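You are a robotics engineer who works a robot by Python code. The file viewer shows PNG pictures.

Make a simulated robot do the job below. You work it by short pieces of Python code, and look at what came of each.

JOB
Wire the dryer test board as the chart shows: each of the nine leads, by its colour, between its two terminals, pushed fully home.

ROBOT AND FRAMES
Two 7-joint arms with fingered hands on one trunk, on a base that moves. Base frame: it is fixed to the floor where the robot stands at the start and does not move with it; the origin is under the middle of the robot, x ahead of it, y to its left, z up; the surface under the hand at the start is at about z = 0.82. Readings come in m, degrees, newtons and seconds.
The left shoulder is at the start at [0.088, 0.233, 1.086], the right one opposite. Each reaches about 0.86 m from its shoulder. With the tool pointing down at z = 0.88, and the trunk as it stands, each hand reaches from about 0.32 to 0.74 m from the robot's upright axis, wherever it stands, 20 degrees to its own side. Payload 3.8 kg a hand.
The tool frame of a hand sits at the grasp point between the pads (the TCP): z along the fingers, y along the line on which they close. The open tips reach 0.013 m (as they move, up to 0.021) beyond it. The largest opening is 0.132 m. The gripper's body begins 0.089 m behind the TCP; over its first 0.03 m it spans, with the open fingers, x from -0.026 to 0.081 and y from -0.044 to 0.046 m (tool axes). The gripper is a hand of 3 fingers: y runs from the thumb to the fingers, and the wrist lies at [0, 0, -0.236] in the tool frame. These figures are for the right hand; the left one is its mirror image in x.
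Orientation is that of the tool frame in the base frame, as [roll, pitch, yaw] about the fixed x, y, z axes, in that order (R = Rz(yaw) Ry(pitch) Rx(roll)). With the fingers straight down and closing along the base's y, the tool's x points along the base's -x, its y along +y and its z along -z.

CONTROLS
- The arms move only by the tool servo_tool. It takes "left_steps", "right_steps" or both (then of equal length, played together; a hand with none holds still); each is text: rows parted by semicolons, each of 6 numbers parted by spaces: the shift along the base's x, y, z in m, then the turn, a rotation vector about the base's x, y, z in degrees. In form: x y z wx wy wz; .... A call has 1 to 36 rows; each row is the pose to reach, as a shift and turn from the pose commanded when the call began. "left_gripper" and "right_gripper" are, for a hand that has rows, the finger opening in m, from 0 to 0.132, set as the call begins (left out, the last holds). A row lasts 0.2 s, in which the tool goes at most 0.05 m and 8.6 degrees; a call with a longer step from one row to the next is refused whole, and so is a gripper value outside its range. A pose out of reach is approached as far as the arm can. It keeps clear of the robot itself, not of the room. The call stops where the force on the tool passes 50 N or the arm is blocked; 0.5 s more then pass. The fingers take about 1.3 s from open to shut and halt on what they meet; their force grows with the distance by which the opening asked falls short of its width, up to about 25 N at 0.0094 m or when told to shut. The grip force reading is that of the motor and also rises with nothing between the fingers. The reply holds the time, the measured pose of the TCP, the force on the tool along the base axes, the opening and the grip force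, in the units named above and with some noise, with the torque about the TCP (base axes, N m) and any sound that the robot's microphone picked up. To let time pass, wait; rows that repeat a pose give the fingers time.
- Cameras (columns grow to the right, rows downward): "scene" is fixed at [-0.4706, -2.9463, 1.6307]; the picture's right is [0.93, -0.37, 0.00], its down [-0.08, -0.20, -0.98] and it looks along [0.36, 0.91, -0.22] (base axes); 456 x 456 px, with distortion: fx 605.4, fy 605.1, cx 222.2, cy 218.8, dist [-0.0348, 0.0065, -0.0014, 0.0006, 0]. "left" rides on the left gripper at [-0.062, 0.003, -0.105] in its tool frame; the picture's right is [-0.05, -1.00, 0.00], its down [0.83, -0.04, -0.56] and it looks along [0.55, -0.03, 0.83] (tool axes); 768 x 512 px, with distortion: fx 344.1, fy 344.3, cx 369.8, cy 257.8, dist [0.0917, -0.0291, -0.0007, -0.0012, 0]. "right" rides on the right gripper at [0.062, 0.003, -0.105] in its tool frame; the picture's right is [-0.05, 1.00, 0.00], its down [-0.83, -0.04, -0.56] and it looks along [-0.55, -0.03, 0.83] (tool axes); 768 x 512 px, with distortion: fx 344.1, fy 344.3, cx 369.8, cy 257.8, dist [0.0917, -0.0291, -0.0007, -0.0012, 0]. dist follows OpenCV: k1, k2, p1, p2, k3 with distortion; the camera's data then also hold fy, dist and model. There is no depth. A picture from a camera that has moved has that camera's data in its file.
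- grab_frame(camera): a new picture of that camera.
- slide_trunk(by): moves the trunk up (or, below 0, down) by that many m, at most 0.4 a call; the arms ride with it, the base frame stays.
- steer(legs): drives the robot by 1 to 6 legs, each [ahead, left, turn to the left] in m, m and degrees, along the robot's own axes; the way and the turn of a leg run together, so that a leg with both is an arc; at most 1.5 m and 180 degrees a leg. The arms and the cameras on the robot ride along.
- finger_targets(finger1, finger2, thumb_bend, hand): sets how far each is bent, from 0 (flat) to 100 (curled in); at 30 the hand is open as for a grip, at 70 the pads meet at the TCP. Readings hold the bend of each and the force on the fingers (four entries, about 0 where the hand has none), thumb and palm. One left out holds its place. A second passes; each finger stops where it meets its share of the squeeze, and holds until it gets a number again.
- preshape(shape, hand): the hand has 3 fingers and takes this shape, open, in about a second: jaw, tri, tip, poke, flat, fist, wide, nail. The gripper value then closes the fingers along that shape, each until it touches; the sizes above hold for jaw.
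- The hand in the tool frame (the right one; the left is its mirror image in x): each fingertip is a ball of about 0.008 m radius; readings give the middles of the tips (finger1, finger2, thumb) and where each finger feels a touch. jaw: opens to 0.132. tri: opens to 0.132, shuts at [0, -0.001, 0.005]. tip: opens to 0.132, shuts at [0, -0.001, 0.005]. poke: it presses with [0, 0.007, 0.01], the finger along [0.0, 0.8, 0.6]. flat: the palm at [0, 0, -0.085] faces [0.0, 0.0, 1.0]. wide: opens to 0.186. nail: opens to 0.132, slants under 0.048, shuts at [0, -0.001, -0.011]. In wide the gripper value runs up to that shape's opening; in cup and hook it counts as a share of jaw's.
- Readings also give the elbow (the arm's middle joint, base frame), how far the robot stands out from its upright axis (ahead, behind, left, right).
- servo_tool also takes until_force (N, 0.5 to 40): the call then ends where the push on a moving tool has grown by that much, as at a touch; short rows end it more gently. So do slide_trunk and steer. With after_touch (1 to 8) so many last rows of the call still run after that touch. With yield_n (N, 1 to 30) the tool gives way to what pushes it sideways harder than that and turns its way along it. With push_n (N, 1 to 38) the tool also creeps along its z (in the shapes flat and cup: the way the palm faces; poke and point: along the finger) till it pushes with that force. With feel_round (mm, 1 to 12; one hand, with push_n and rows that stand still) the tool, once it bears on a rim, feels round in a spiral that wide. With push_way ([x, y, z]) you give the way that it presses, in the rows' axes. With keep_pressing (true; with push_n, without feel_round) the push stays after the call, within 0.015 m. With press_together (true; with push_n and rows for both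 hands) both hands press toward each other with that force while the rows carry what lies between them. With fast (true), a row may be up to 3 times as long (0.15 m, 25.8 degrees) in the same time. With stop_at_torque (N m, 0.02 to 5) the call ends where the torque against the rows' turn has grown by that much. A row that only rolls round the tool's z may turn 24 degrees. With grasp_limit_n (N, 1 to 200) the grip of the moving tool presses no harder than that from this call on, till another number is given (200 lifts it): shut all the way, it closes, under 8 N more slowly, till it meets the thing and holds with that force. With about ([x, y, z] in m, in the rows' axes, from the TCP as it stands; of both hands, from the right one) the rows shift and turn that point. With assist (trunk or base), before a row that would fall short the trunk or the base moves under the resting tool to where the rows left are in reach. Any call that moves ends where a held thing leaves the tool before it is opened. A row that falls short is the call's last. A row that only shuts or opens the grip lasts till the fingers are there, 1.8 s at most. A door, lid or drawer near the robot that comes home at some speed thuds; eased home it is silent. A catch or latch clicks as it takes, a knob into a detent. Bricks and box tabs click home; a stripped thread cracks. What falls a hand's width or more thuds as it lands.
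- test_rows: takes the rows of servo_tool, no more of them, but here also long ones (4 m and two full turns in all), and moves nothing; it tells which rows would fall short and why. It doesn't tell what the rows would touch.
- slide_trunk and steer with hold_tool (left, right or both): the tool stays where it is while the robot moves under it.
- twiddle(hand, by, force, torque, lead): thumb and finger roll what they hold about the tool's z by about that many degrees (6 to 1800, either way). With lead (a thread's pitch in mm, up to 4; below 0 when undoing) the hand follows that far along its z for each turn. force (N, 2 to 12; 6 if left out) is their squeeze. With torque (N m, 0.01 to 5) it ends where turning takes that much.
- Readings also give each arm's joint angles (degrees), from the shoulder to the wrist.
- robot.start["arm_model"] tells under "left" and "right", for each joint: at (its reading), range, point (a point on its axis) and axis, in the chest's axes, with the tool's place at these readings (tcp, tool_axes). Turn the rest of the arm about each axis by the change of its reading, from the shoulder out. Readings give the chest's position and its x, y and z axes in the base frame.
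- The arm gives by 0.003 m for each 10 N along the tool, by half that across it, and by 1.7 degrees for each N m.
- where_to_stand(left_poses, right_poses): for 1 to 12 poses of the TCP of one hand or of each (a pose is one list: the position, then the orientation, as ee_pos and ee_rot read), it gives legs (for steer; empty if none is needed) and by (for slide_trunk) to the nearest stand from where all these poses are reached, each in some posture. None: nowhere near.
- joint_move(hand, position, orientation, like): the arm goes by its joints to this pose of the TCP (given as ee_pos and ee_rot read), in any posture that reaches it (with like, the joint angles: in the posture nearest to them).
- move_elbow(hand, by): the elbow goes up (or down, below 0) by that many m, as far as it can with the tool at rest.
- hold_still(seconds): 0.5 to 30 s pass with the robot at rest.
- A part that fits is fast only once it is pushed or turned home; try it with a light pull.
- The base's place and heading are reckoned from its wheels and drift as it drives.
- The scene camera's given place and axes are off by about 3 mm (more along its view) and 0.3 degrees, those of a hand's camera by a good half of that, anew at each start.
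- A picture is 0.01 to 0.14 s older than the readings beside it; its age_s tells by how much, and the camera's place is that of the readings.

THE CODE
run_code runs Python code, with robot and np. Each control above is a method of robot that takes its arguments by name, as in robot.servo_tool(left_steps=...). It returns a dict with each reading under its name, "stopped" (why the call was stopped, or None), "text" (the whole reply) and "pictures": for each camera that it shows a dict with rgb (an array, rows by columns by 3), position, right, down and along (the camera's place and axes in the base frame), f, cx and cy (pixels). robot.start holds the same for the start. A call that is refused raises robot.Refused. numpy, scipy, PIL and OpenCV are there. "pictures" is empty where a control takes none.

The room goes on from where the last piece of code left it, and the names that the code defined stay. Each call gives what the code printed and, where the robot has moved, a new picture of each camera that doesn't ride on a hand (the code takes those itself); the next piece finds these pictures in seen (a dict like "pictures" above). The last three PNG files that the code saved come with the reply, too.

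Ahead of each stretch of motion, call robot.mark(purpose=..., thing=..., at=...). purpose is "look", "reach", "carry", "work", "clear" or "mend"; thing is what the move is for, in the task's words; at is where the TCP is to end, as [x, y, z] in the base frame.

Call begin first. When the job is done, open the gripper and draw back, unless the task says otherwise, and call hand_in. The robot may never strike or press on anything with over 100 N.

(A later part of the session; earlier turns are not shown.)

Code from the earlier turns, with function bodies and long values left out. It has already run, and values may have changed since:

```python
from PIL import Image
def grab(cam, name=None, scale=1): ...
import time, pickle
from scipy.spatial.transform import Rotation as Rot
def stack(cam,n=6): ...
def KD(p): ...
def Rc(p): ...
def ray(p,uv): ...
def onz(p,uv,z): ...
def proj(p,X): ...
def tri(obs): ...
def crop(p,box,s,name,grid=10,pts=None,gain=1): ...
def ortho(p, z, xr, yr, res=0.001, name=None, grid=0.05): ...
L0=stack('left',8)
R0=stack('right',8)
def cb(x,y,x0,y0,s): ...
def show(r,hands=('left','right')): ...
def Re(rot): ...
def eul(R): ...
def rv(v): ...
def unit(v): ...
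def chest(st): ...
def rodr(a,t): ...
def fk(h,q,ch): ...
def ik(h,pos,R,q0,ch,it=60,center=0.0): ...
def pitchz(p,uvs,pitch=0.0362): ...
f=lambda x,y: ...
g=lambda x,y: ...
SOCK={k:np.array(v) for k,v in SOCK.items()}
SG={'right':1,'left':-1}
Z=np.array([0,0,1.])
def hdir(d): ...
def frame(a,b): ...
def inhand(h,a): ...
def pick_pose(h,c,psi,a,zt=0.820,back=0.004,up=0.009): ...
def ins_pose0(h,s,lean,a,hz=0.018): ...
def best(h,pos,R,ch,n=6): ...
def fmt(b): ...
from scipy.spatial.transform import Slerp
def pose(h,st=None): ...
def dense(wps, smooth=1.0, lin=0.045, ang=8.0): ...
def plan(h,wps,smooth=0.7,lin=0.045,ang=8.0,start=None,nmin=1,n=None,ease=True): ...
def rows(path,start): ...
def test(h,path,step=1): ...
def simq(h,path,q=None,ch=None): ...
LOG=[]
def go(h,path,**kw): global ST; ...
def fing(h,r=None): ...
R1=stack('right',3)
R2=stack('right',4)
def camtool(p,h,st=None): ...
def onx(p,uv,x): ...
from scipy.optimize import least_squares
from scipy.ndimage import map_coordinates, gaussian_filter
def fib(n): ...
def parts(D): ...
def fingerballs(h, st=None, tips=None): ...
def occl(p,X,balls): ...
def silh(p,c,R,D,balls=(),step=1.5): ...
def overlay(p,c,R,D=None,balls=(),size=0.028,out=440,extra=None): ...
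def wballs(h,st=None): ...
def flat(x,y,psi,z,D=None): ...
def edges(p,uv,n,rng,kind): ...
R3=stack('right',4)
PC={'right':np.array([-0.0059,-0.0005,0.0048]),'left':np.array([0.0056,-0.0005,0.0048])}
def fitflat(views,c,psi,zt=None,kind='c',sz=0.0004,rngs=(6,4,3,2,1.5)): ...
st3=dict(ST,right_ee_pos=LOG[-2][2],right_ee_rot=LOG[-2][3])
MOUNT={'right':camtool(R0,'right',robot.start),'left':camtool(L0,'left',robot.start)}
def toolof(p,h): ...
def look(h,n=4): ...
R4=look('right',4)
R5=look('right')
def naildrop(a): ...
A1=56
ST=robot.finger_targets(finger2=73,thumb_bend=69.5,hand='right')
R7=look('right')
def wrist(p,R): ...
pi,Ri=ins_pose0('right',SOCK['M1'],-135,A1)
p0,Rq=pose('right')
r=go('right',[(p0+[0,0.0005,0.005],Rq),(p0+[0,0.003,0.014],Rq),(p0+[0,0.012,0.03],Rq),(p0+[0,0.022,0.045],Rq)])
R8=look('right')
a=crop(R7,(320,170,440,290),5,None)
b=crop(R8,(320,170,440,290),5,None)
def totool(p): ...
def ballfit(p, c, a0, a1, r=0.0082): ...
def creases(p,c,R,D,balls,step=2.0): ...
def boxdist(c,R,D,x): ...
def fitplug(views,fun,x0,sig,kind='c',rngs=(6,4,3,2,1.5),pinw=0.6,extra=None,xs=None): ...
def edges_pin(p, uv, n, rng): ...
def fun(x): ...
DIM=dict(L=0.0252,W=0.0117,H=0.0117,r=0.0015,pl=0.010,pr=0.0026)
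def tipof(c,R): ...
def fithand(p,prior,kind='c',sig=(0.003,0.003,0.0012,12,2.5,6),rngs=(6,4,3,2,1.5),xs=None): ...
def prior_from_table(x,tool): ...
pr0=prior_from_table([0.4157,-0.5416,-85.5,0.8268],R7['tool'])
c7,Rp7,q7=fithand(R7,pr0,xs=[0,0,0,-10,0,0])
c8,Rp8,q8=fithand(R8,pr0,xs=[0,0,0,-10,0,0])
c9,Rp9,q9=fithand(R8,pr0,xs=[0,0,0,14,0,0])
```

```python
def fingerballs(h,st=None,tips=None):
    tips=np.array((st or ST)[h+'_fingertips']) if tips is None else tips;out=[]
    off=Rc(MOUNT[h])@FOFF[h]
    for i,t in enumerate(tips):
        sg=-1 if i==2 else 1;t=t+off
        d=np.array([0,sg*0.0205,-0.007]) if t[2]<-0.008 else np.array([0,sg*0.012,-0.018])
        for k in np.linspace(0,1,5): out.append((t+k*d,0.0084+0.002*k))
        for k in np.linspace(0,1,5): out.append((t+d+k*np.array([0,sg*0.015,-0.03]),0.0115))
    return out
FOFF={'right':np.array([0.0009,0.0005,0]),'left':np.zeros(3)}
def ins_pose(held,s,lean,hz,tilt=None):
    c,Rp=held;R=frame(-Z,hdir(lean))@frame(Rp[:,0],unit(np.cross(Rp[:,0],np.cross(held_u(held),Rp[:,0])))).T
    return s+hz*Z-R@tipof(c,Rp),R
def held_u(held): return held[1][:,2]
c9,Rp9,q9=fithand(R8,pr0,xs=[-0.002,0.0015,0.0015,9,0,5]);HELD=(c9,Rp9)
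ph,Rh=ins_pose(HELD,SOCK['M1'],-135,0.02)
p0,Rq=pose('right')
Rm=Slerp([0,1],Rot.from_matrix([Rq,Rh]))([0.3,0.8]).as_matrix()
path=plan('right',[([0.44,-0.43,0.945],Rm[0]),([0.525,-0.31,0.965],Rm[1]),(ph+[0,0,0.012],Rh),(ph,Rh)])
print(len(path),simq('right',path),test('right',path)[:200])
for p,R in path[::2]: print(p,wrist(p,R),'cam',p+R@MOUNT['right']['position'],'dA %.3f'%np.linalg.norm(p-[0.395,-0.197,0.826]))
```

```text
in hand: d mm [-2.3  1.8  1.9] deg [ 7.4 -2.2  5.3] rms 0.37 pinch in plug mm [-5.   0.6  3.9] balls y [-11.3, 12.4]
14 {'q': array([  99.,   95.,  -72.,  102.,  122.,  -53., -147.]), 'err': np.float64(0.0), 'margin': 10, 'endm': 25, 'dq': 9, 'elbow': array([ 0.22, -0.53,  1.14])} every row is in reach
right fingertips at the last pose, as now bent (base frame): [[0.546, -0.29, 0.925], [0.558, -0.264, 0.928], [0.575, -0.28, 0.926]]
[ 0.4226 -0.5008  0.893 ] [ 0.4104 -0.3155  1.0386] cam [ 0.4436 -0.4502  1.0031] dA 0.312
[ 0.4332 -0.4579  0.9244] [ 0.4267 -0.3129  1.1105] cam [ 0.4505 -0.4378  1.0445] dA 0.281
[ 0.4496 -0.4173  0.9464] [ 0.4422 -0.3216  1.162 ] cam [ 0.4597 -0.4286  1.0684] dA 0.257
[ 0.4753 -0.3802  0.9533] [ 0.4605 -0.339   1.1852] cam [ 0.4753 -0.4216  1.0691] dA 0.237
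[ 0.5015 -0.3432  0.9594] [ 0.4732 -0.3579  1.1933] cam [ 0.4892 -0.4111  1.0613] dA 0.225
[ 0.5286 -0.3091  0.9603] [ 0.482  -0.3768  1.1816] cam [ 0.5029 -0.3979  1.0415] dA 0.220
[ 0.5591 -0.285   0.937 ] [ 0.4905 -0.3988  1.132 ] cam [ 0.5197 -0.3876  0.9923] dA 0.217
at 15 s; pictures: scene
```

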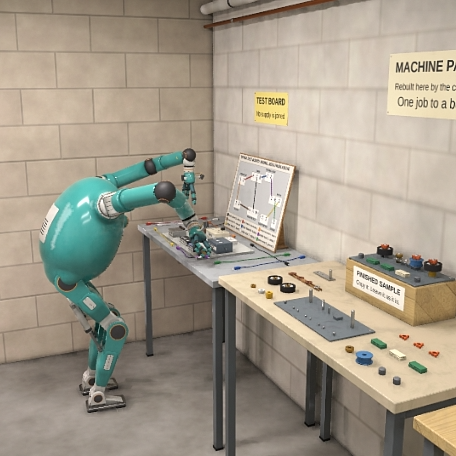

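```python
r=go('right',path);fing('right')
R9=look('right');c,Rp,q=fithand(R9,HELD,sig=(0.001,0.001,0.0007,4,2,3),rngs=(4,3,2,1.5))
a=crop(R9,(0,0,768,512),1.2,None,grid=50,pts=proj(R9,np.array(list(SOCK.values()))))
b=overlay(q,c,Rp,None,q['balls'],size=0.04,out=a.shape[0],extra=proj(R9,SOCK['M1']))
Image.fromarray(np.hstack([a,b])).save('a.png')
L1=stack('left',2);crop(L1,(400,100,768,330),3,'b.png',grid=50)
```

```text
t 18.3 right pos [ 0.5634 -0.2792  0.9272] err mm [-1.9  1.3  0.9] deg 0.1 F [0.4, 0.3, -1.6] q [ 127   96 -106  102  130  -46 -152]
right tips mm [[11.7, 13.5, -10.7], [-12.3, 9.1, 4.0], [-0.1, -11.2, 1.1]] bend [72.0, 70.0, 66.0] ff [0.1, 10.1, 0.0, 0.0, 10.1, 0.0] gap 0.015 F [0.4, 0.3, -1.6]
in hand: d mm [ 0.1 -0.2  0.2] deg [-0.6 -0.7  0.6] rms 0.40 pinch in plug mm [-5.5  0.8  3.8] balls y [-11.1, 12.8]
at 18 s; pictures: scene, a.png, b.png
```

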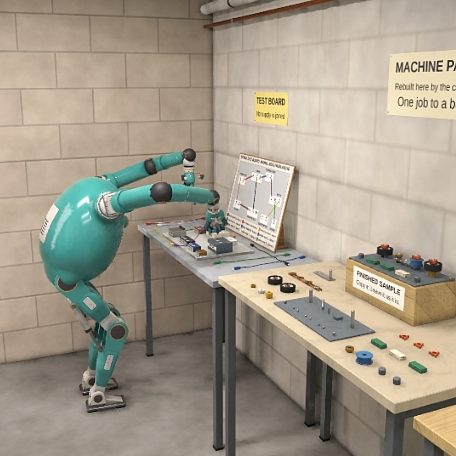

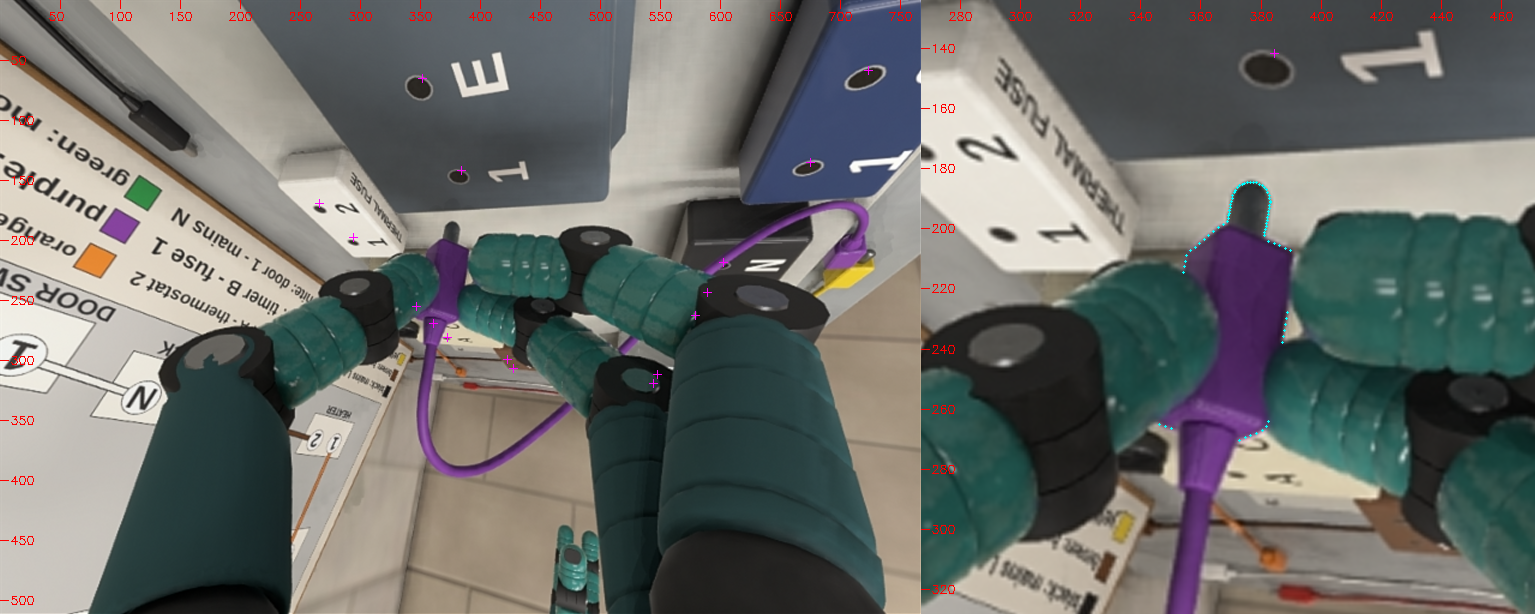

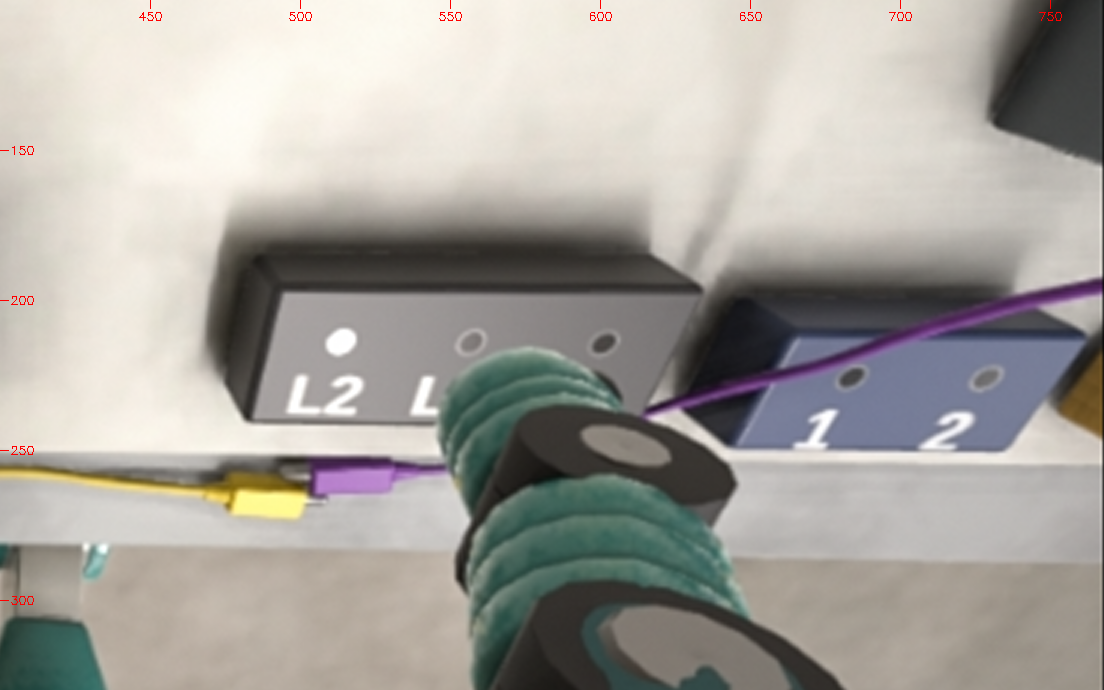

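```python
HELD={'right':(c,Rp)}
def hold_pose(h,pinch,lean,a):
    pt,ut=inhand(h,a);R=frame(-Z,hdir(lean))@frame(pt,ut).T
    return np.array(pinch,float)-R@PC[h],R
def body(h,p,R):
    s=SG[h];B=[((0,0,0.003),0.02),((0,0.035,-0.04),0.025),((0,-0.04,-0.04),0.016),((0,0.02,-0.11),0.038),((0,-0.02,-0.11),0.038),((s*0.062,0.003,-0.105),0.022),((0,0,-0.17),0.036),((0,0,-0.236),0.042)]
    return [(p+R@np.array(c),r) for c,r in B]
def armballs(h,p,R,q,ch):
    _,_,P,_=fk(h,q,ch);o=body(h,p,R)
    for t in np.linspace(0,1,7): o.append((P[3]*(1-t)+P[5]*t,0.047))
    return o
def clear2(pl,pr,ql=None,qr=None,ch=None):
    ch=ch or chest(ST);ql=np.array(ST['left_joint angles'] if ql is None else ql,float);qr=np.array(ST['right_joint angles'] if qr is None else qr,float);out=[]
    for (p1,R1_),(p2,R2_) in zip(pl,pr):
        ql=ik('left',p1,R1_,ql,ch,8,0.06)[0];qr=ik('right',p2,R2_,qr,ch,8,0.06)[0]
        A=armballs('left',p1,R1_,ql,ch);B=armballs('right',p2,R2_,qr,ch)
        out.append(min(np.linalg.norm(a-b)-r1-r2 for a,r1 in A for b,r2 in B))
    return np.round(out,3)
def plan2(wl,wr,**kw):
    n=max(len(plan('left',wl,**kw)),len(plan('right',wr,**kw)));return plan('left',wl,n=n,**kw),plan('right',wr,n=n,**kw)
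def go2(pl,pr,**kw):
    global ST
    for i in range(0,len(pl),36):
        r=robot.servo_tool(left_steps=rows(pl[i:i+36],pose('left')),right_steps=rows(pr[i:i+36],pose('right')),**kw);ST=r
        if r['stopped']: print('STOPPED',r['stopped']);break
    for h,path in (('left',pl),('right',pr)):
        p,R=pose(h);e=p-path[-1][0];ea=np.degrees(Rot.from_matrix(R@path[-1][1].T).magnitude())
        print('t %.1f %s pos'%(r['t'],h),p,'err mm',(e*1000).round(1),'deg %.1f'%ea,'F',r[h+'_force'],'q',np.round(r[h+'_joint angles']).astype(int))
    return r
def test2(pl,pr):
    return robot.test_rows(left_steps=rows(pl[:36],pose('left')),right_steps=rows(pr[:36],pose('right')))['text'].split('\n')[0]
A2=62
p0,Rq=pose('right')
for lean in (100,120,135):
    pl_,Rl=hold_pose('left',np.array([0.42,-0.14,0.945])+0.06*hdir(lean),lean,A2)
    wl=[(pl_,Rl)];wr=[([0.50,-0.225,1.02],Rq),([0.46,-0.185,1.125],Rq)]
    pl,pr=plan2(wl,wr);print(lean,len(pl),simq('left',pl),simq('right',pr),clear2(pl,pr).min(),test2(pl,pr))
    pm,Rm_=hold_pose('left',SOCK['M1']+[0,0,0.02],135,A2);print('  then M1',simq('left',pl+plan('left',[(pm,Rm_)],start=pl[-1])))
```

```text
100 11 {'q': array([124.,  51., -76., 119., -84.,  60.,  79.]), 'err': np.float64(0.0), 'margin': 14, 'endm': 25, 'dq': 13, 'elbow': array([0.39, 0.33, 1.16])} {'q': array([ 124.,   96.,  -59.,  115.,  123.,  -74., -113.]), 'err': np.float64(0.0), 'margin': 25, 'endm': 29, 'dq': 7, 'elbow': array([ 0.21, -0.52,  1.19])} 0.118 every row is in reach
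  then M1 {'q': array([127.,   7., -81.,  54., -95.,  63.,  95.]), 'err': np.float64(0.0), 'margin': 14, 'endm': 30, 'dq': 15, 'elbow': array([0.38, 0.09, 1.12])}
120 13 {'q': array([128.,  47., -77., 126., -96.,  66., 115.]), 'err': np.float64(0.0), 'margin': 14, 'endm': 18, 'dq': 14, 'elbow': array([0.39, 0.31, 1.18])} {'q': array([ 121.,   96.,  -56.,  115.,  123.,  -75., -112.]), 'err': np.float64(0.0), 'margin': 24, 'endm': 29, 'dq': 7, 'elbow': array([ 0.21, -0.52,  1.19])} 0.125 every row is in reach
  then M1 {'q': array([127.,   7., -79.,  54., -97.,  64.,  95.]), 'err': np.float64(0.0), 'margin': 14, 'endm': 30, 'dq': 16, 'elbow': array([0.38, 0.09, 1.12])}
135 15 {'q': array([ 130.,   41.,  -76.,  128., -101.,   74.,  138.]), 'err': np.float64(0.0), 'margin': 14, 'endm': 16, 'dq': 14, 'elbow': array([0.39, 0.27, 1.19])} {'q': array([ 119.,   96.,  -54.,  115.,  122.,  -76., -112.]), 'err': np.float64(0.0), 'margin': 24, 'endm': 29, 'dq': 7, 'elbow': array([ 0.22, -0.52,  1.19])} 0.123 every row is in reach
  then M1 {'q': array([126.,   7., -79.,  54., -97.,  65.,  95.]), 'err': np.float64(0.0), 'margin': 14, 'endm': 30, 'dq': 16, 'elbow': array([0.38, 0.09, 1.11])}
at 18 s; pictures: scene
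```

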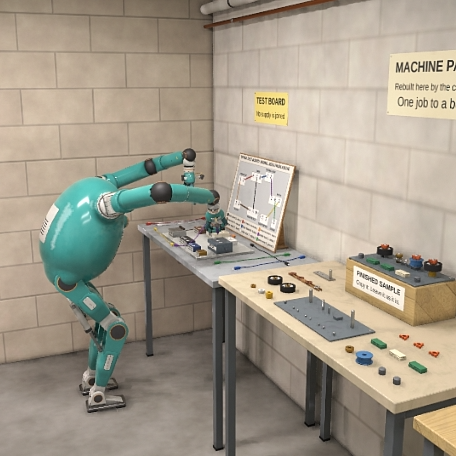

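```python
VIEWS=[R0,L0,R9]
lean=110
pl_,Rl=hold_pose('left',np.array([0.415,-0.14,0.96])+0.075*hdir(lean),lean,A2)
pl,pr=plan2([(pl_,Rl)],[([0.495,-0.225,1.02],Rq),([0.455,-0.185,1.13],Rq)])
robot.mark(purpose='mend',thing='purple lead, lift it so that its second plug hangs free for the left hand',at=[0.455,-0.185,1.13])
ST=robot.preshape(shape='nail',hand='left')
r=go2(pl,pr,left_gripper=0.022);fing('right');fing('left')
ST=robot.finger_targets(finger2=58,thumb_bend=58,hand='left');fing('left')
L2=look('left',1);R10=look('right',1)
Image.fromarray(np.hstack([crop(L2,(0,0,768,512),1,None,grid=50),crop(R10,(0,0,768,512),1,None,grid=50)])).save('a.png')
S1=stack('scene',6);crop(S1,(150,160,240,260),8,'b.png',grid=10)
```

```text
t 22.0 left pos [ 0.3887 -0.0622  0.9613] err mm [-0.3  0.2 -0.5] deg 0.2 F [0.6, 0.6, 0.4] q [122  52 -70 126 -90  67  98]
t 22.0 right pos [ 0.4571 -0.1837  1.1317] err mm [2.1 1.3 1.7] deg 0.3 F [1.1, -0.1, -0.7] q [ 152   98  -91  116  127  -70 -117]
right tips mm [[11.7, 13.5, -10.7], [-12.3, 9.1, 4.0], [-0.1, -11.2, 1.1]] bend [72.0, 70.0, 66.0] ff [0.1, 10.3, 0.0, 0.1, 10.1, 0.1] gap 0.0149 F [1.1, -0.1, -0.7]
left tips mm [[-11.2, 17.8, -10.7], [11.8, 18.8, -11.0], [0.0, -20.6, -12.3]] bend [70.0, 70.0, 53.0] ff [0.0, 0.0, 0.0, 0.1, 0.0, 0.0] gap 0.0212 F [0.6, 0.6, 0.4]
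left tips mm [[-11.2, 17.8, -10.7], [11.8, 22.5, 0.7], [0.4, -21.0, -3.4]] bend [69.0, 62.0, 59.0] ff [0.1, 0.0, 0.1, 0.1, 0.1, 0.0] gap 0.0262 F [0.0, -0.1, 0.5]
at 23 s; pictures: scene, a.png, b.png
```

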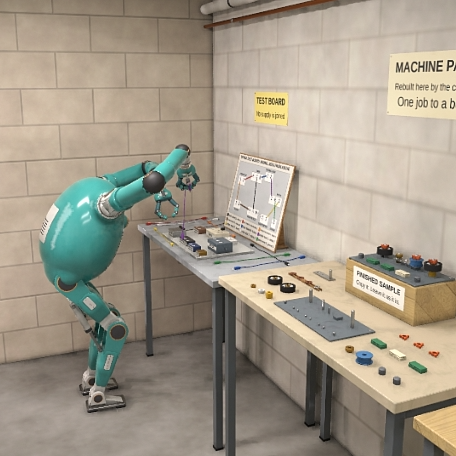

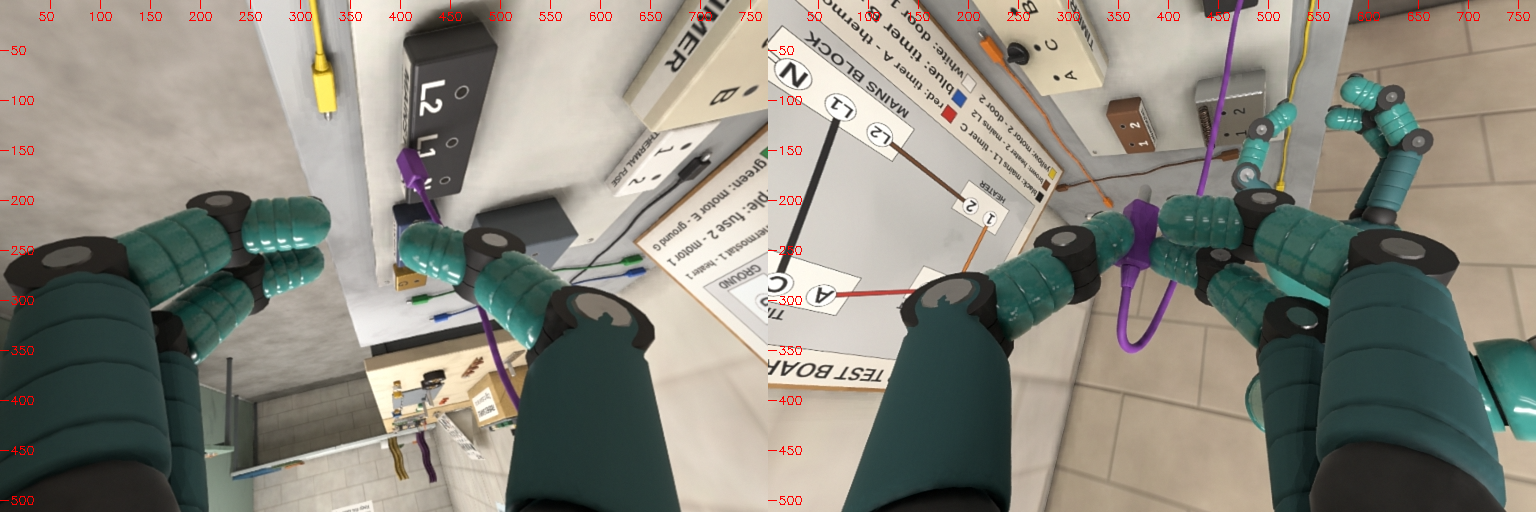

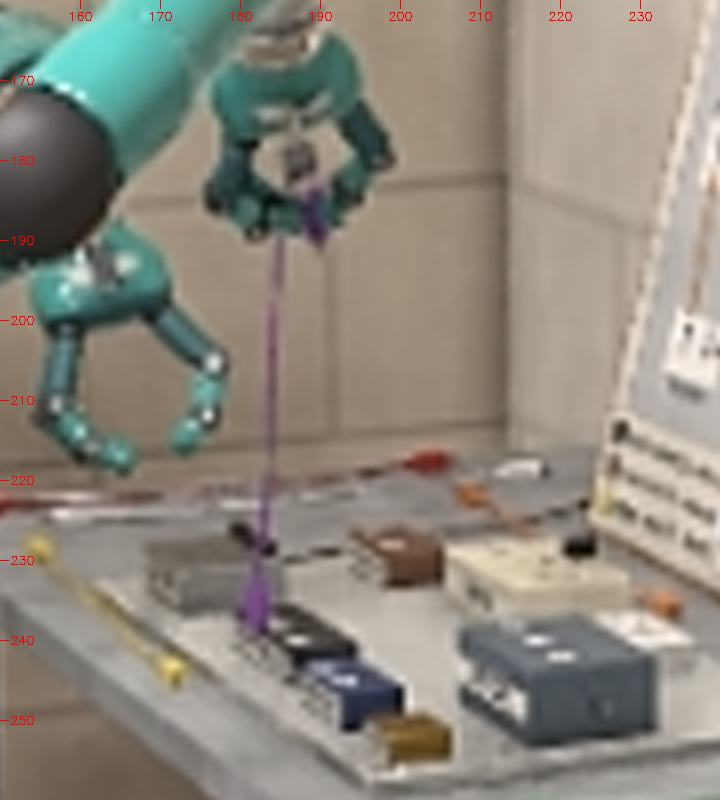

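```python
L3=look('left',3);R11=look('right',3);S2=stack('scene',8)
a=crop(L2,(380,125,460,225),5,None);b=crop(L3,(380,125,460,225),5,None);c_=crop(S2,(174,222,190,242),25,None,grid=2)
Image.fromarray(np.hstack([a,b,c_])).save('a.png')
im=crop(R11,(190,0,340,230),5,None,grid=0);Image.fromarray(im).rotate(140,expand=True,resample=Image.BICUBIC).resize((900,930)).save('b.png')
print(tri([(L3,(412,170)),(S2,(181.8,236))]))
```

```text
(array([ 0.4372, -0.128 ,  0.8762]), [array([9.9887, 3.1732]), array([-1.1762,  0.6728])])
at 23 s; pictures: a.png, b.png
```

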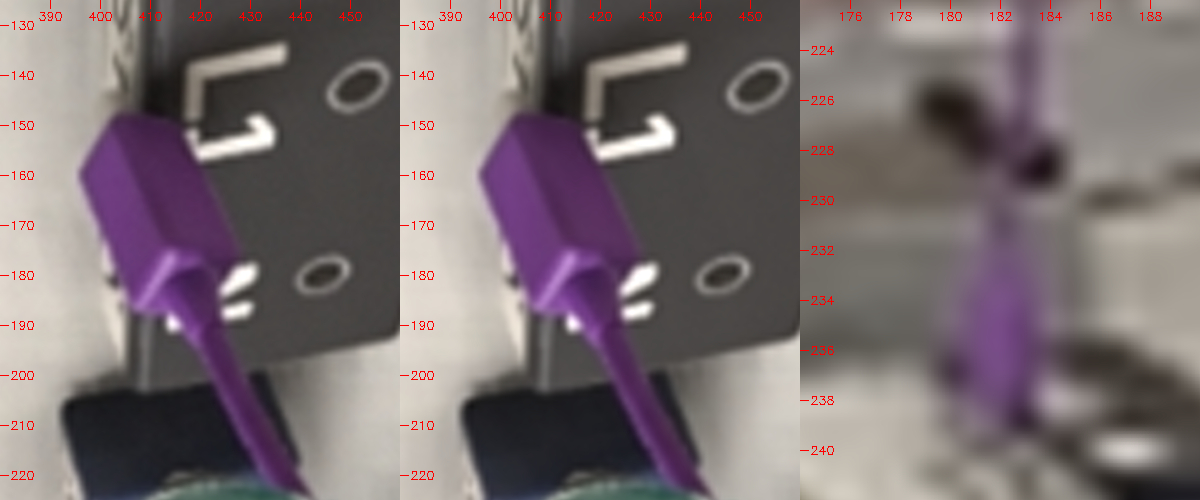

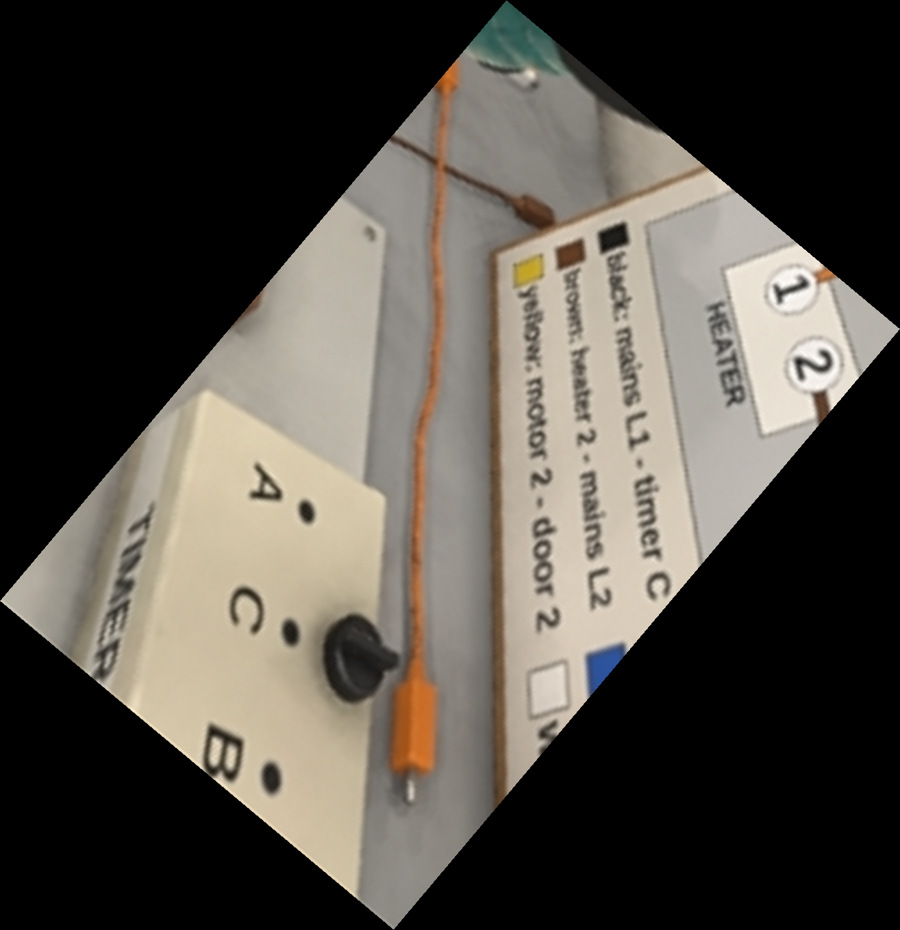

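```python
p0,Rq=pose('right');zt_=Rq[:,2];ax=unit(np.cross(zt_,-Z));Rn=rv(ax*20)@Rq
print('lean now',np.degrees(np.arccos(-zt_[2])))
path=plan('right',[(p0+[0,0,0.075],Rn)],lin=0.025,ang=6);print(simq('right',path))
r=go('right',path)
ST=robot.finger_targets(finger2=60,thumb_bend=60,hand='left');fing('left')
L4=look('left',1);R12=look('right',1)
Image.fromarray(np.hstack([crop(L4,(200,50,600,350),1.8,None,grid=20),crop(R12,(250,0,650,300),1.8,None,grid=20)])).save('a.png')
```

```text
lean now 36.960018201477496
{'q': array([ 145.,   77.,  -68.,   91.,  124., -106., -109.]), 'err': np.float64(0.0), 'margin': 9, 'endm': 9, 'dq': 9, 'elbow': array([ 0.28, -0.44,  1.26])}
t 24.9 right pos [ 0.4541 -0.1847  1.2066] err mm [-2.3 -1.5  2.3] deg 0.4 F [-0.1, 0.7, 0.1] q [ 154   78  -81   92  127 -102 -113]
left tips mm [[-11.2, 17.8, -10.7], [11.9, 25.5, 4.7], [-0.4, -25.5, 4.3]] bend [69.0, 60.0, 60.0] ff [0.0, 0.1, 0.0, 0.0, 0.1, 0.1] gap 0.033 F [0.2, -0.4, 0.0]
at 26 s; pictures: scene, a.png
```

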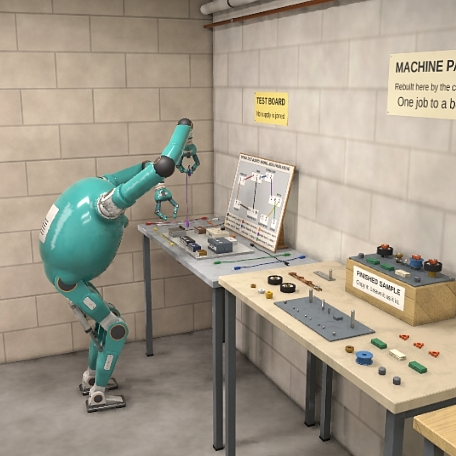

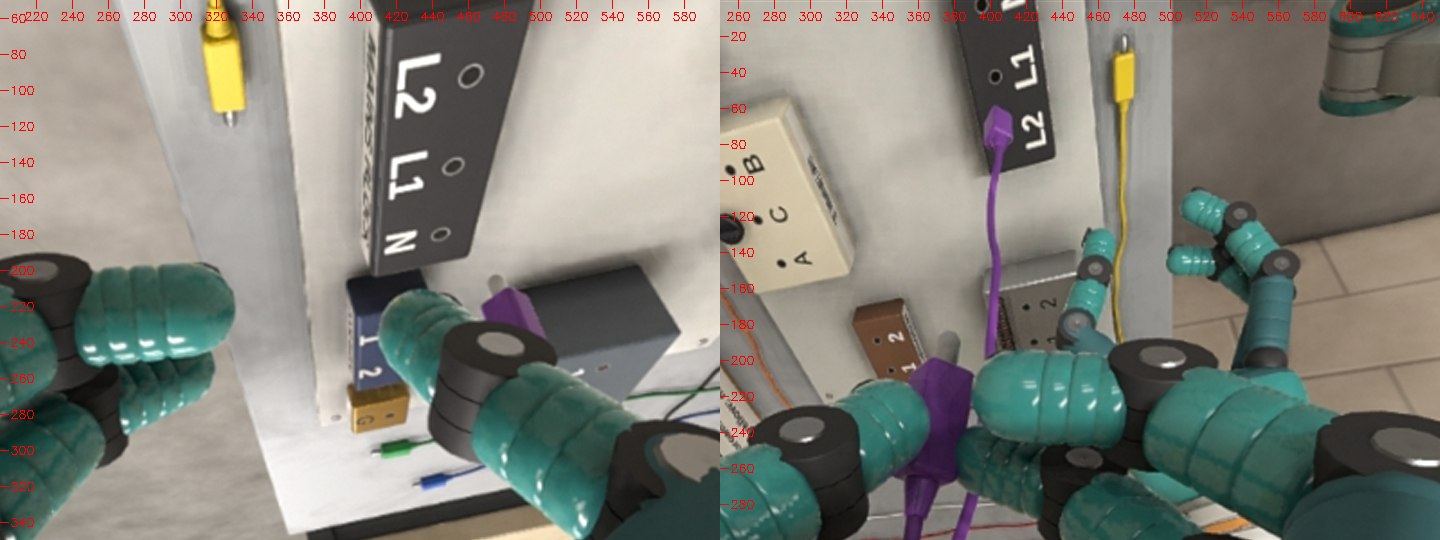

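```python
def colmask(p,col,tol=0.07):
    I=gaussian_filter(p['rgb'].astype(np.float32),(0.7,0.7,0))+4;ch=I/I.sum(-1,keepdims=True);c=np.array(col,float)+4;c/=c.sum()
    return np.linalg.norm(ch-c,axis=-1)<tol
for i in range(5):
    p=look('right',1);m=colmask(p,(120,60,135))[40:90,380:430];print(np.argwhere(m).mean(0),end=' ');time.sleep(0.15)
L4=look('left',3);R12=look('right',3)
def fitair(views,c,roll,kind='c',sig=(0.004,0.004,0.004,25,4,4),rngs=(5,3,2,1.5),axis=None):
    R0_=frame(-Z,hdir(roll+90))
    if axis is not None:
        a=unit(axis);R0_=frame(a,unit(R0_[:,1]-a*(a@R0_[:,1])))
    F=lambda x:(c+x[:3],R0_@rv([x[3],0,0])@rv([0,x[4],x[5]]),DIM)
    x,rms,sd=fitplug([(p,p['balls']) for p in views],F,np.zeros(6),sig,kind,rngs)
    c,R,_=F(x);return c,R,rms,sd
def az(v): return np.degrees(np.arctan2(v[1],v[0]))
X,e=tri([(L4,(487,214)),(R12,(404,71))]);print(X,e)
out=[]
for roll in (90,120,150):
    c,R,rms,sd=fitair([L4,R12],X,roll);print(c,R[:,0],az(R[:,2]),round(rms,3),sd);out.append((rms,c,R))
_,c,R=min(out,key=lambda t:t[0])
Image.fromarray(np.hstack([overlay(p,c,R,None,p['balls'],out=500) for p in (L4,R12)])).save('a.png')
```

```text
[33.5939 24.9659] [33.5612 24.9864] [33.5458 24.939 ] [33.5612 24.9524] [33.4983 24.9356] [ 0.4624 -0.1221  0.9205] [array([-0.5908,  0.1087]), array([-0.2739,  0.2186])]
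[ 0.4622 -0.1203  0.9195] [-0.0635 -0.0553 -0.9964] 106.70430670855747 0.462 [0.0001 0.0003 0.0008 3.2674 1.3534 0.909 ]
[ 0.4612 -0.1236  0.9251] [ 0.0255 -0.0686 -0.9973] 127.56990720763645 0.478 [0.0001 0.0002 0.0004 2.0951 1.2813 1.0264]
[ 0.4622 -0.1206  0.9186] [ 0.0419 -0.0886 -0.9952] 131.01836734930615 0.28 [0.0001 0.0003 0.0009 3.2853 0.9448 1.0382]
at 26 s; pictures: a.png
```

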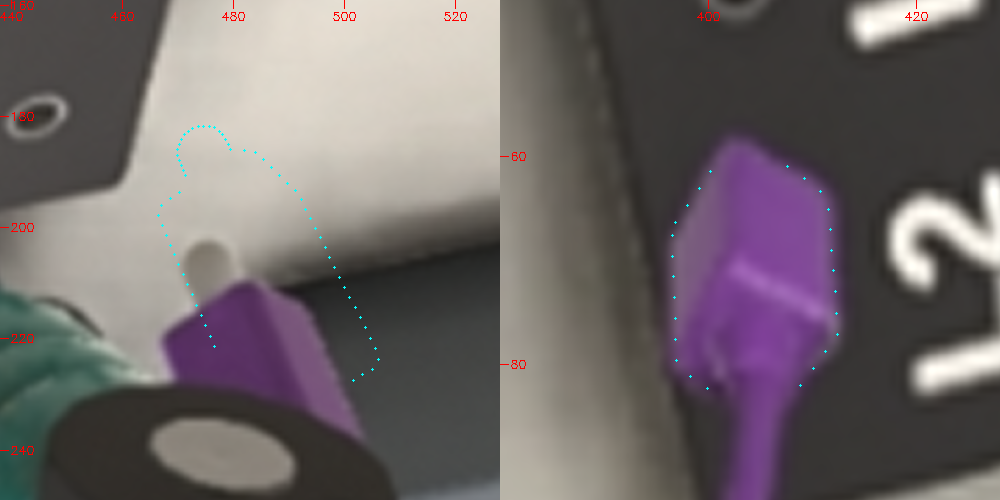

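```python
X,e=tri([(L4,(488,232)),(R12,(404,70.5))]);print(X,e)
out=[]
for roll in (110,130,150):
    c,R,rms,sd=fitair([L4,R12],X,roll);print(c,R[:,0],az(R[:,2]),round(rms,3),sd);out.append((rms,c,R))
_,c,R=min(out,key=lambda t:t[0])
Image.fromarray(np.hstack([overlay(p,c,R,None,p['balls'],out=400) for p in (L4,R12)])).save('a.png')
```

```text
[ 0.461  -0.1263  0.9299] [array([ 0.0565, -0.0093]), array([ 0.0269, -0.0213])]
[ 0.4606 -0.1256  0.9315] [-0.0322 -0.0196 -0.9993] 111.14546221480212 0.655 [0.0001 0.0002 0.0002 1.9991 0.9431 0.5131]
[ 0.4605 -0.1259  0.9308] [-0.0021 -0.0532 -0.9986] 132.37910199394204 0.554 [0.0001 0.0002 0.0002 1.7124 0.731  0.6016]
[ 0.4605 -0.126   0.9307] [ 0.005  -0.0617 -0.9981] 133.31268332629332 0.557 [0.0001 0.0002 0.0002 1.7347 0.7267 0.6209]
at 26 s; pictures: a.png
```

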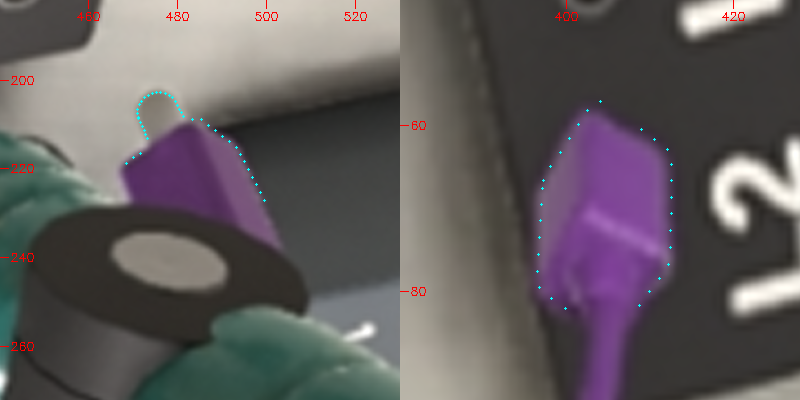

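```python
PCL={'right':np.array([-0.0062,-0.001,0.0027]),'left':np.array([0.0058,-0.001,0.0025])}
def inhand2(h,a):
    n=unit([-SG[h]*0.51,0.85,0.10]);zz=unit(Z-n*n[2]);cv=np.cross(n,zz)*SG[h];a=np.radians(a)
    return np.sin(a)*zz+np.cos(a)*cv,-np.cos(a)*zz+np.sin(a)*cv
print(inhand2('left',62),inhand('left',62))
def air_pose(h,c,R,lean,a=62,back=0.0045):
    cands=[R[:,1],-R[:,1],R[:,2],-R[:,2]];u=max(cands,key=lambda v:v@hdir(lean))
    pt,ut=inhand2(h,a);Rt=frame(R[:,0],u)@frame(pt,ut).T
    return c-back*R[:,0]-Rt@PCL[h],Rt,u
AIR=(c,R)
pg,Rg,u=air_pose('left',c,R,130)
robot.mark(purpose='reach',thing='purple lead, hanging plug',at=[float(v) for v in pg])
path=plan('left',[(pg+0.035*u,Rg),(pg,Rg)],lin=0.025,smooth=0.5);print(simq('left',path))
r=go('left',path)
L5=look('left',3);R13=look('right',3)
Rr=frame(R[:,0],np.cross(u,R[:,0]))
c2,R2_,rms,sd=fitair([L5,R13],c,az(u),axis=R[:,0],sig=(0.002,0.002,0.002,6,2,2),rngs=(6,4,3,2,1.5));print(c2,R2_[:,0],az(R2_[:,2]),rms)
tp,TR=L5['tool'];print('pinch in plug frame mm',R2_.T@(tp+TR@PCL['left']-c2)*1e3)
Image.fromarray(np.hstack([overlay(p,c2,R2_,None,p['balls'],out=500,size=0.04) for p in (L5,R13)])).save('a.png')
```

```text
(array([-0.4482,  0.1655,  0.8785]), array([-0.7329,  0.4947, -0.4671])) (array([-0.4164,  0.2168,  0.8829]), array([-0.7832,  0.4077, -0.4695]))
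{'q': array([ 119.,   41.,  -73.,  111., -100.,   65.,  110.]), 'err': np.float64(0.0), 'margin': 20, 'endm': 33, 'dq': 6, 'elbow': array([0.4 , 0.29, 1.13])}
t 27.5 left pos [ 0.4603 -0.1246  0.9358] err mm [ 2.  -4.9  1.4] deg 0.4 F [1.4, 1.5, 0.4] q [120  40 -74 109 -99  64 110]
[ 0.457  -0.1274  0.9317] [-0.0227 -0.0639 -0.9977] 137.69182687183647 0.8124779052972265
pinch in plug frame mm [-5.173  -1.6076 -5.5881]
at 27 s; pictures: scene, a.png
```

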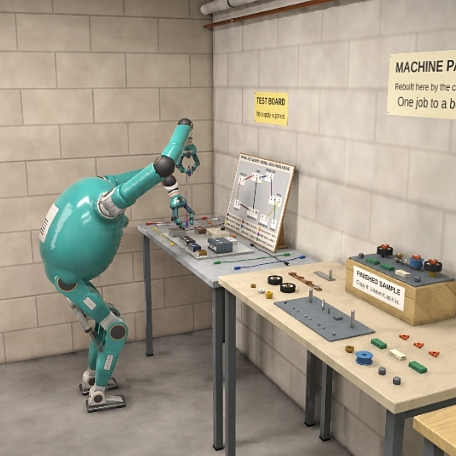

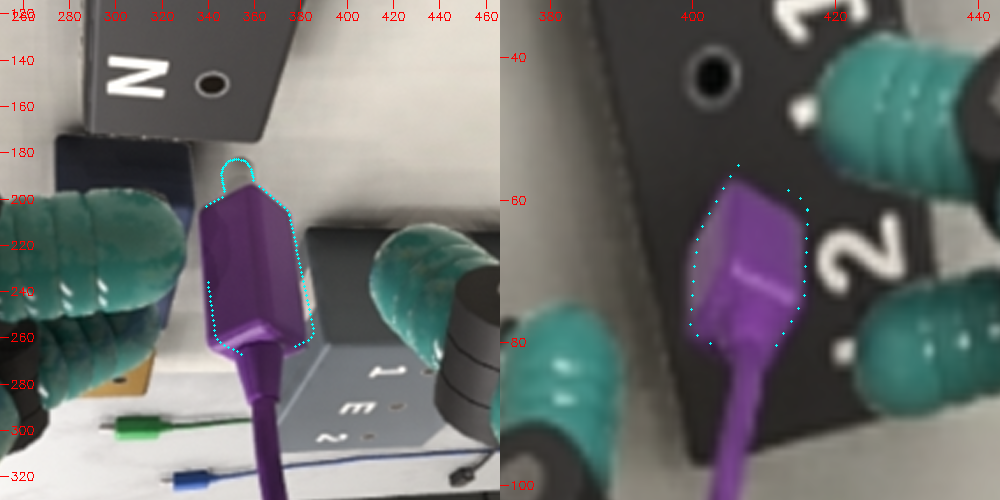

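```python
print('cam-derived',L5['tool'][0],'target',pg,'right',R13['tool'][0],R12['tool'][0])
L6=look('left',3);R14=look('right',3);print(L6['tool'][0],R14['tool'][0])
c2,R2_,rms,sd=fitair([L6,R14],c2,az(u),axis=R[:,0],sig=(0.003,0.003,0.003,8,4,4),rngs=(8,6,4,3,2,1.5));print(c2,R2_[:,0],az(R2_[:,2]),rms)
tp,TR=L6['tool'];print('pinch in plug frame mm',R2_.T@(tp+TR@PCL['left']-c2)*1e3)
Image.fromarray(np.hstack([overlay(p,c2,R2_,None,p['balls'],out=500,size=0.04) for p in (L6,R14)])).save('a.png')
print(r['chest position'],r['trunk travel left (down, up)'],fk('left',r['left_joint angles'],chest(r))[0])
```

```text
cam-derived [ 0.4601 -0.1237  0.936 ] target [ 0.4583 -0.1197  0.9344] right [ 0.4549 -0.1839  1.205 ] [ 0.4549 -0.1838  1.205 ]
[ 0.4601 -0.1237  0.936 ] [ 0.4549 -0.1839  1.205 ]
[ 0.4564 -0.1276  0.9324] [ 0.0112  0.0316 -0.9994] 139.24462416509272 0.6316222826104662
pinch in plug frame mm [-4.4307 -2.449  -5.8005]
[0.0411, -0.0001, 1.0766] [-0.377, 0.105] [ 0.4605 -0.1247  0.9358]
at 27 s; pictures: a.png
```

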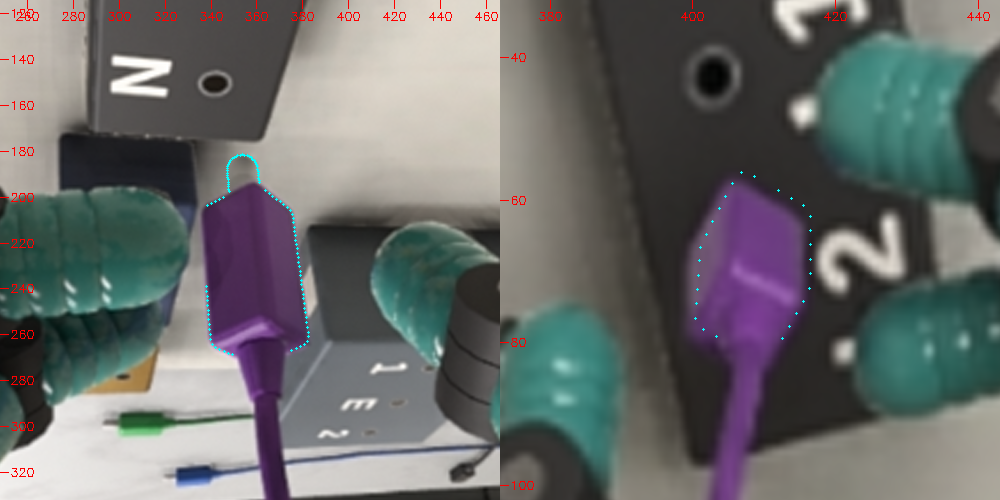

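```python
print('left cmd',pl[-1][0]);
for n in ('L2','L3','L4'): print(n,eval(n)['tool'][0],eul(eval(n)['tool'][1]))
print(eul(pl[-1][1]))
for n in ('R8','R9','R10','R11','R12','R13'): print(n,eval(n)['tool'][0],eul(eval(n)['tool'][1]))
for l in LOG[-5:]:print(l[:4])
print(robot.test_rows(left_steps='0 0 0 0 0 0',right_steps='0 0 0 0 0 0')['text'])
for h in ('left','right'):
    p,R_=pose(h);print([p+R_@np.array(t) for t in ST[h+'_fingertips']])
print(r['right_ee_pos'],r['right_ee_rot'])
# static check of camera poses against sockets
for nm,p,k,uv in [('L4',L4,'L1',(452,142)),('L3',L3,'L1',(451.5,142)),('L6',L6,'N',(341.5,150)),('R14',R14,'L1',(402.8,42.8))]:
    print(nm,k,onz(p,uv,0.856),SOCK[k])
```

```text
left cmd [ 0.389  -0.0624  0.9618]
L2 [ 0.3887 -0.0609  0.9614] [-166.102   -24.6586 -100.6602]
L3 [ 0.3887 -0.0609  0.9614] [-166.102   -24.6586 -100.6602]
L4 [ 0.3887 -0.0609  0.9614] [-166.0994  -24.6581 -100.6627]
[-166.2058  -24.6092 -100.5227]
R8 [ 0.4194 -0.5137  0.8836] [145.2908 -47.2331 -42.2248]
R9 [ 0.5655 -0.2783  0.9267] [-165.8208   34.549   -97.3096]
R10 [ 0.4564 -0.1832  1.1293] [-165.8539   34.5083  -97.2758]
R11 [ 0.4564 -0.1832  1.1293] [-165.8539   34.5083  -97.2758]
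R12 [ 0.4549 -0.1838  1.205 ] [-173.9018   15.9616 -100.6862]
R13 [ 0.4549 -0.1839  1.205 ] [-173.905    15.939  -100.6948]
('right', 12.7, [0.4191, -0.533, 0.84], [145.8, -47.1, -42.2])
('right', 15.1, [0.4193, -0.5109, 0.8824], [145.2, -47.1, -42.2])
('right', 18.3, [0.5634, -0.2792, 0.9272], [-165.7, 34.7, -97.0])
('right', 24.9, [0.4541, -0.1847, 1.2066], [-174.0, 16.1, -100.5])
('left', 27.5, [0.4603, -0.1246, 0.9358], [-170.1, -29.3, -82.1])
every row is in reach
left fingertips at the last pose, as now bent (base frame): [[0.437, -0.11, 0.936], [0.438, -0.14, 0.933], [0.485, -0.118, 0.936]]
right fingertips at the last pose, as now bent (base frame): [[0.439, -0.195, 1.211], [0.45, -0.17, 1.204], [0.467, -0.186, 1.205]]
[array([ 0.4391, -0.113 ,  0.9371]), array([ 0.4396, -0.141 ,  0.9339]), array([ 0.4857, -0.1198,  0.936 ])]
[array([ 0.438 , -0.1947,  1.2106]), array([ 0.4488, -0.1693,  1.2036]), array([ 0.4659, -0.1859,  1.2051])]
[0.4548684219420332, -0.183883674198125, 1.2050090443371881] [-173.90495801370977, 15.938995723838888, -100.69477535470538]
L4 L1 [ 0.4632 -0.1258  0.856 ] [ 0.4647 -0.1241  0.856 ]
L3 L1 [ 0.4628 -0.1257  0.856 ] [ 0.4647 -0.1241  0.856 ]
L6 N [ 0.4645 -0.1648  0.856 ] [ 0.466  -0.1604  0.856 ]
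R14 L1 [ 0.4647 -0.1252  0.856 ] [ 0.4647 -0.1241  0.856 ]
at 27 s; pictures: scene
```

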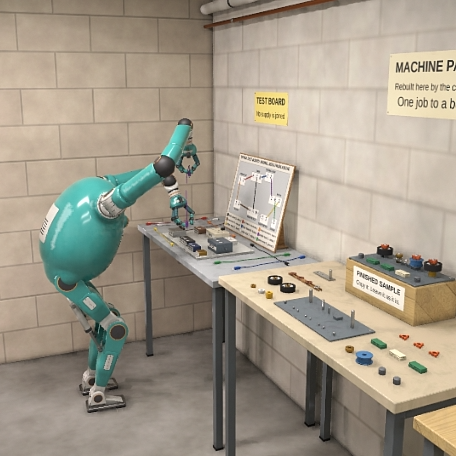

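```python
def nudge(h,d,n=2,R=None,about=None,**kw):
    p0,R0_=pose(h);R1_=R0_ if R is None else R;d=np.array(d,float)
    Rs=Slerp([0,1],Rot.from_matrix([R0_,R1_]))
    fr=[0.65,1.0] if n==2 else np.linspace(0,1,n+1)[1:]
    return go(h,[(p0+d*f,Rs(f).as_matrix()) for f in fr],**kw)
tp,TR=L6['tool'];want=c2-0.0045*R2_[:,0];d=want-(tp+TR@PCL['left']);print(d)
d*=0.7
r=nudge('left',d)
L7=look('left',2);R15=look('right',2);print('moved',L7['tool'][0]-L6['tool'][0])
c3,R3_,rms,sd=fitair([L7,R15],c2,az(R2_[:,2]),axis=R2_[:,0],sig=(0.003,0.003,0.003,8,4,4),rngs=(8,6,4,3,2,1.5));print(c3,R3_[:,0],az(R3_[:,2]),rms)
tp,TR=L7['tool'];print('pinch in plug frame mm',R3_.T@(tp+TR@PCL['left']-c3)*1e3)
Image.fromarray(np.hstack([overlay(p,c3,R3_,None,p['balls'],out=450,size=0.04,extra=proj(p,np.array([tp+TR@t for t in list(L7['tips'])+[PCL['left']]]))) for p in (L7,R15)])).save('a.png')
```

```text
[-0.006   0.0019  0.0001]
t 28.1 left pos [ 0.4563 -0.1209  0.9361] err mm [0.4 1.5 0. ] deg 0.2 F [-1.0, 0.1, 0.2] q [ 120   41  -74  111 -100   64  111]
moved [-0.0057  0.0031  0.0006]
[ 0.4556 -0.1279  0.9325] [ 0.0102  0.0477 -0.9988] 141.15321123778855 0.7536776806384264
pinch in plug frame mm [-4.8509 -1.9523  0.1433]
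at 28 s; pictures: scene, a.png
```

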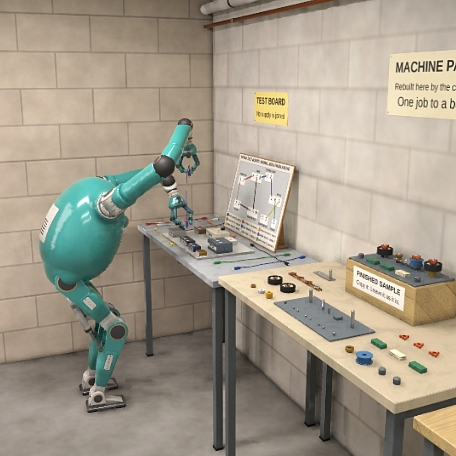

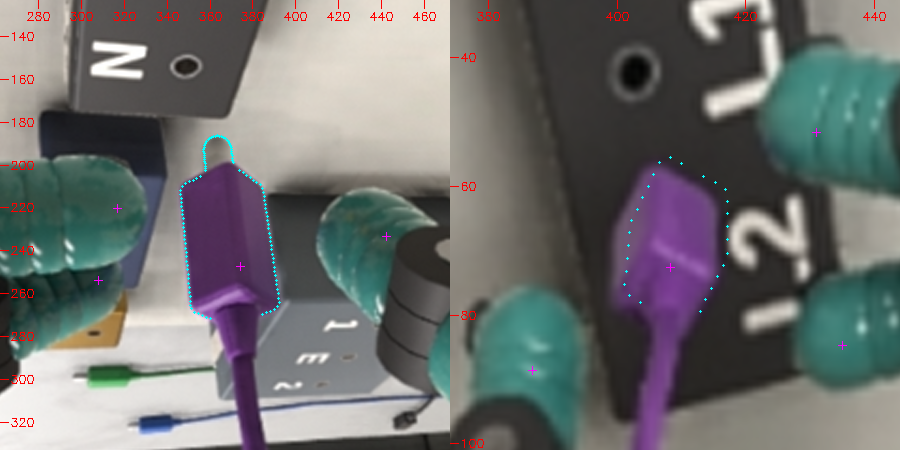

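```python
robot.mark(purpose='reach',thing='purple lead, pinch the hanging plug',at=[float(v) for v in pose('left')[0]])
ST=robot.finger_targets(finger2=74,thumb_bend=72,hand='left');fing('left');print(ST.get('left_touch'),ST['t'])
L8=look('left',4);R16=look('right',4)
for nm,p,i,a0,a1 in [('L7 f1',L7,0,-60,50),('L7 th',L7,2,190,270),('L8 f1',L8,0,-60,50),('L4 f1',L4,0,-60,50),('L4 th',L4,2,190,270)]:
    q=dict(MOUNT['left']);q['rgb']=p['rgb'];t=p['tips'][i];c_,r_,s=ballfit(q,t+Rc(q)@[-0.0033,0,0],a0,a1);print(nm,((c_-t)@Rc(q)*1e3).round(2),round(r_*1e3,2),round(s,2))
a=crop(L8,(290,160,450,320),3.5,None,grid=20);b=crop(R16,(365,30,455,120),560/90,None,grid=20)
Image.fromarray(np.hstack([a,b[:560]])).save('a.png')
```

```text
left tips mm [[-11.2, 17.8, -10.7], [11.3, 17.6, 7.0], [0.3, -3.8, 1.4]] bend [69.0, 64.0, 71.0] ff [0.0, 12.9, 0.1, 0.0, 12.9, 0.0] gap 0.0129 F [0.0, -0.2, 0.5]
[None, [0.0086, 0.0136, 0.0053], [0.0029, 0.0016, 0.0053]] 29.3
L7 f1 [-5.87  2.35 -0.24] 10.95 0.24
L7 th [-6.05 -1.88  0.35] 5.06 0.1
L8 f1 [-3.15  0.22  0.05] 7.56 0.05
L4 f1 [-4.05  0.02 -0.14] 8.23 0.1
L4 th [-3.38  0.06  0.02] 8.25 0.06
at 30 s; pictures: scene, a.png
```

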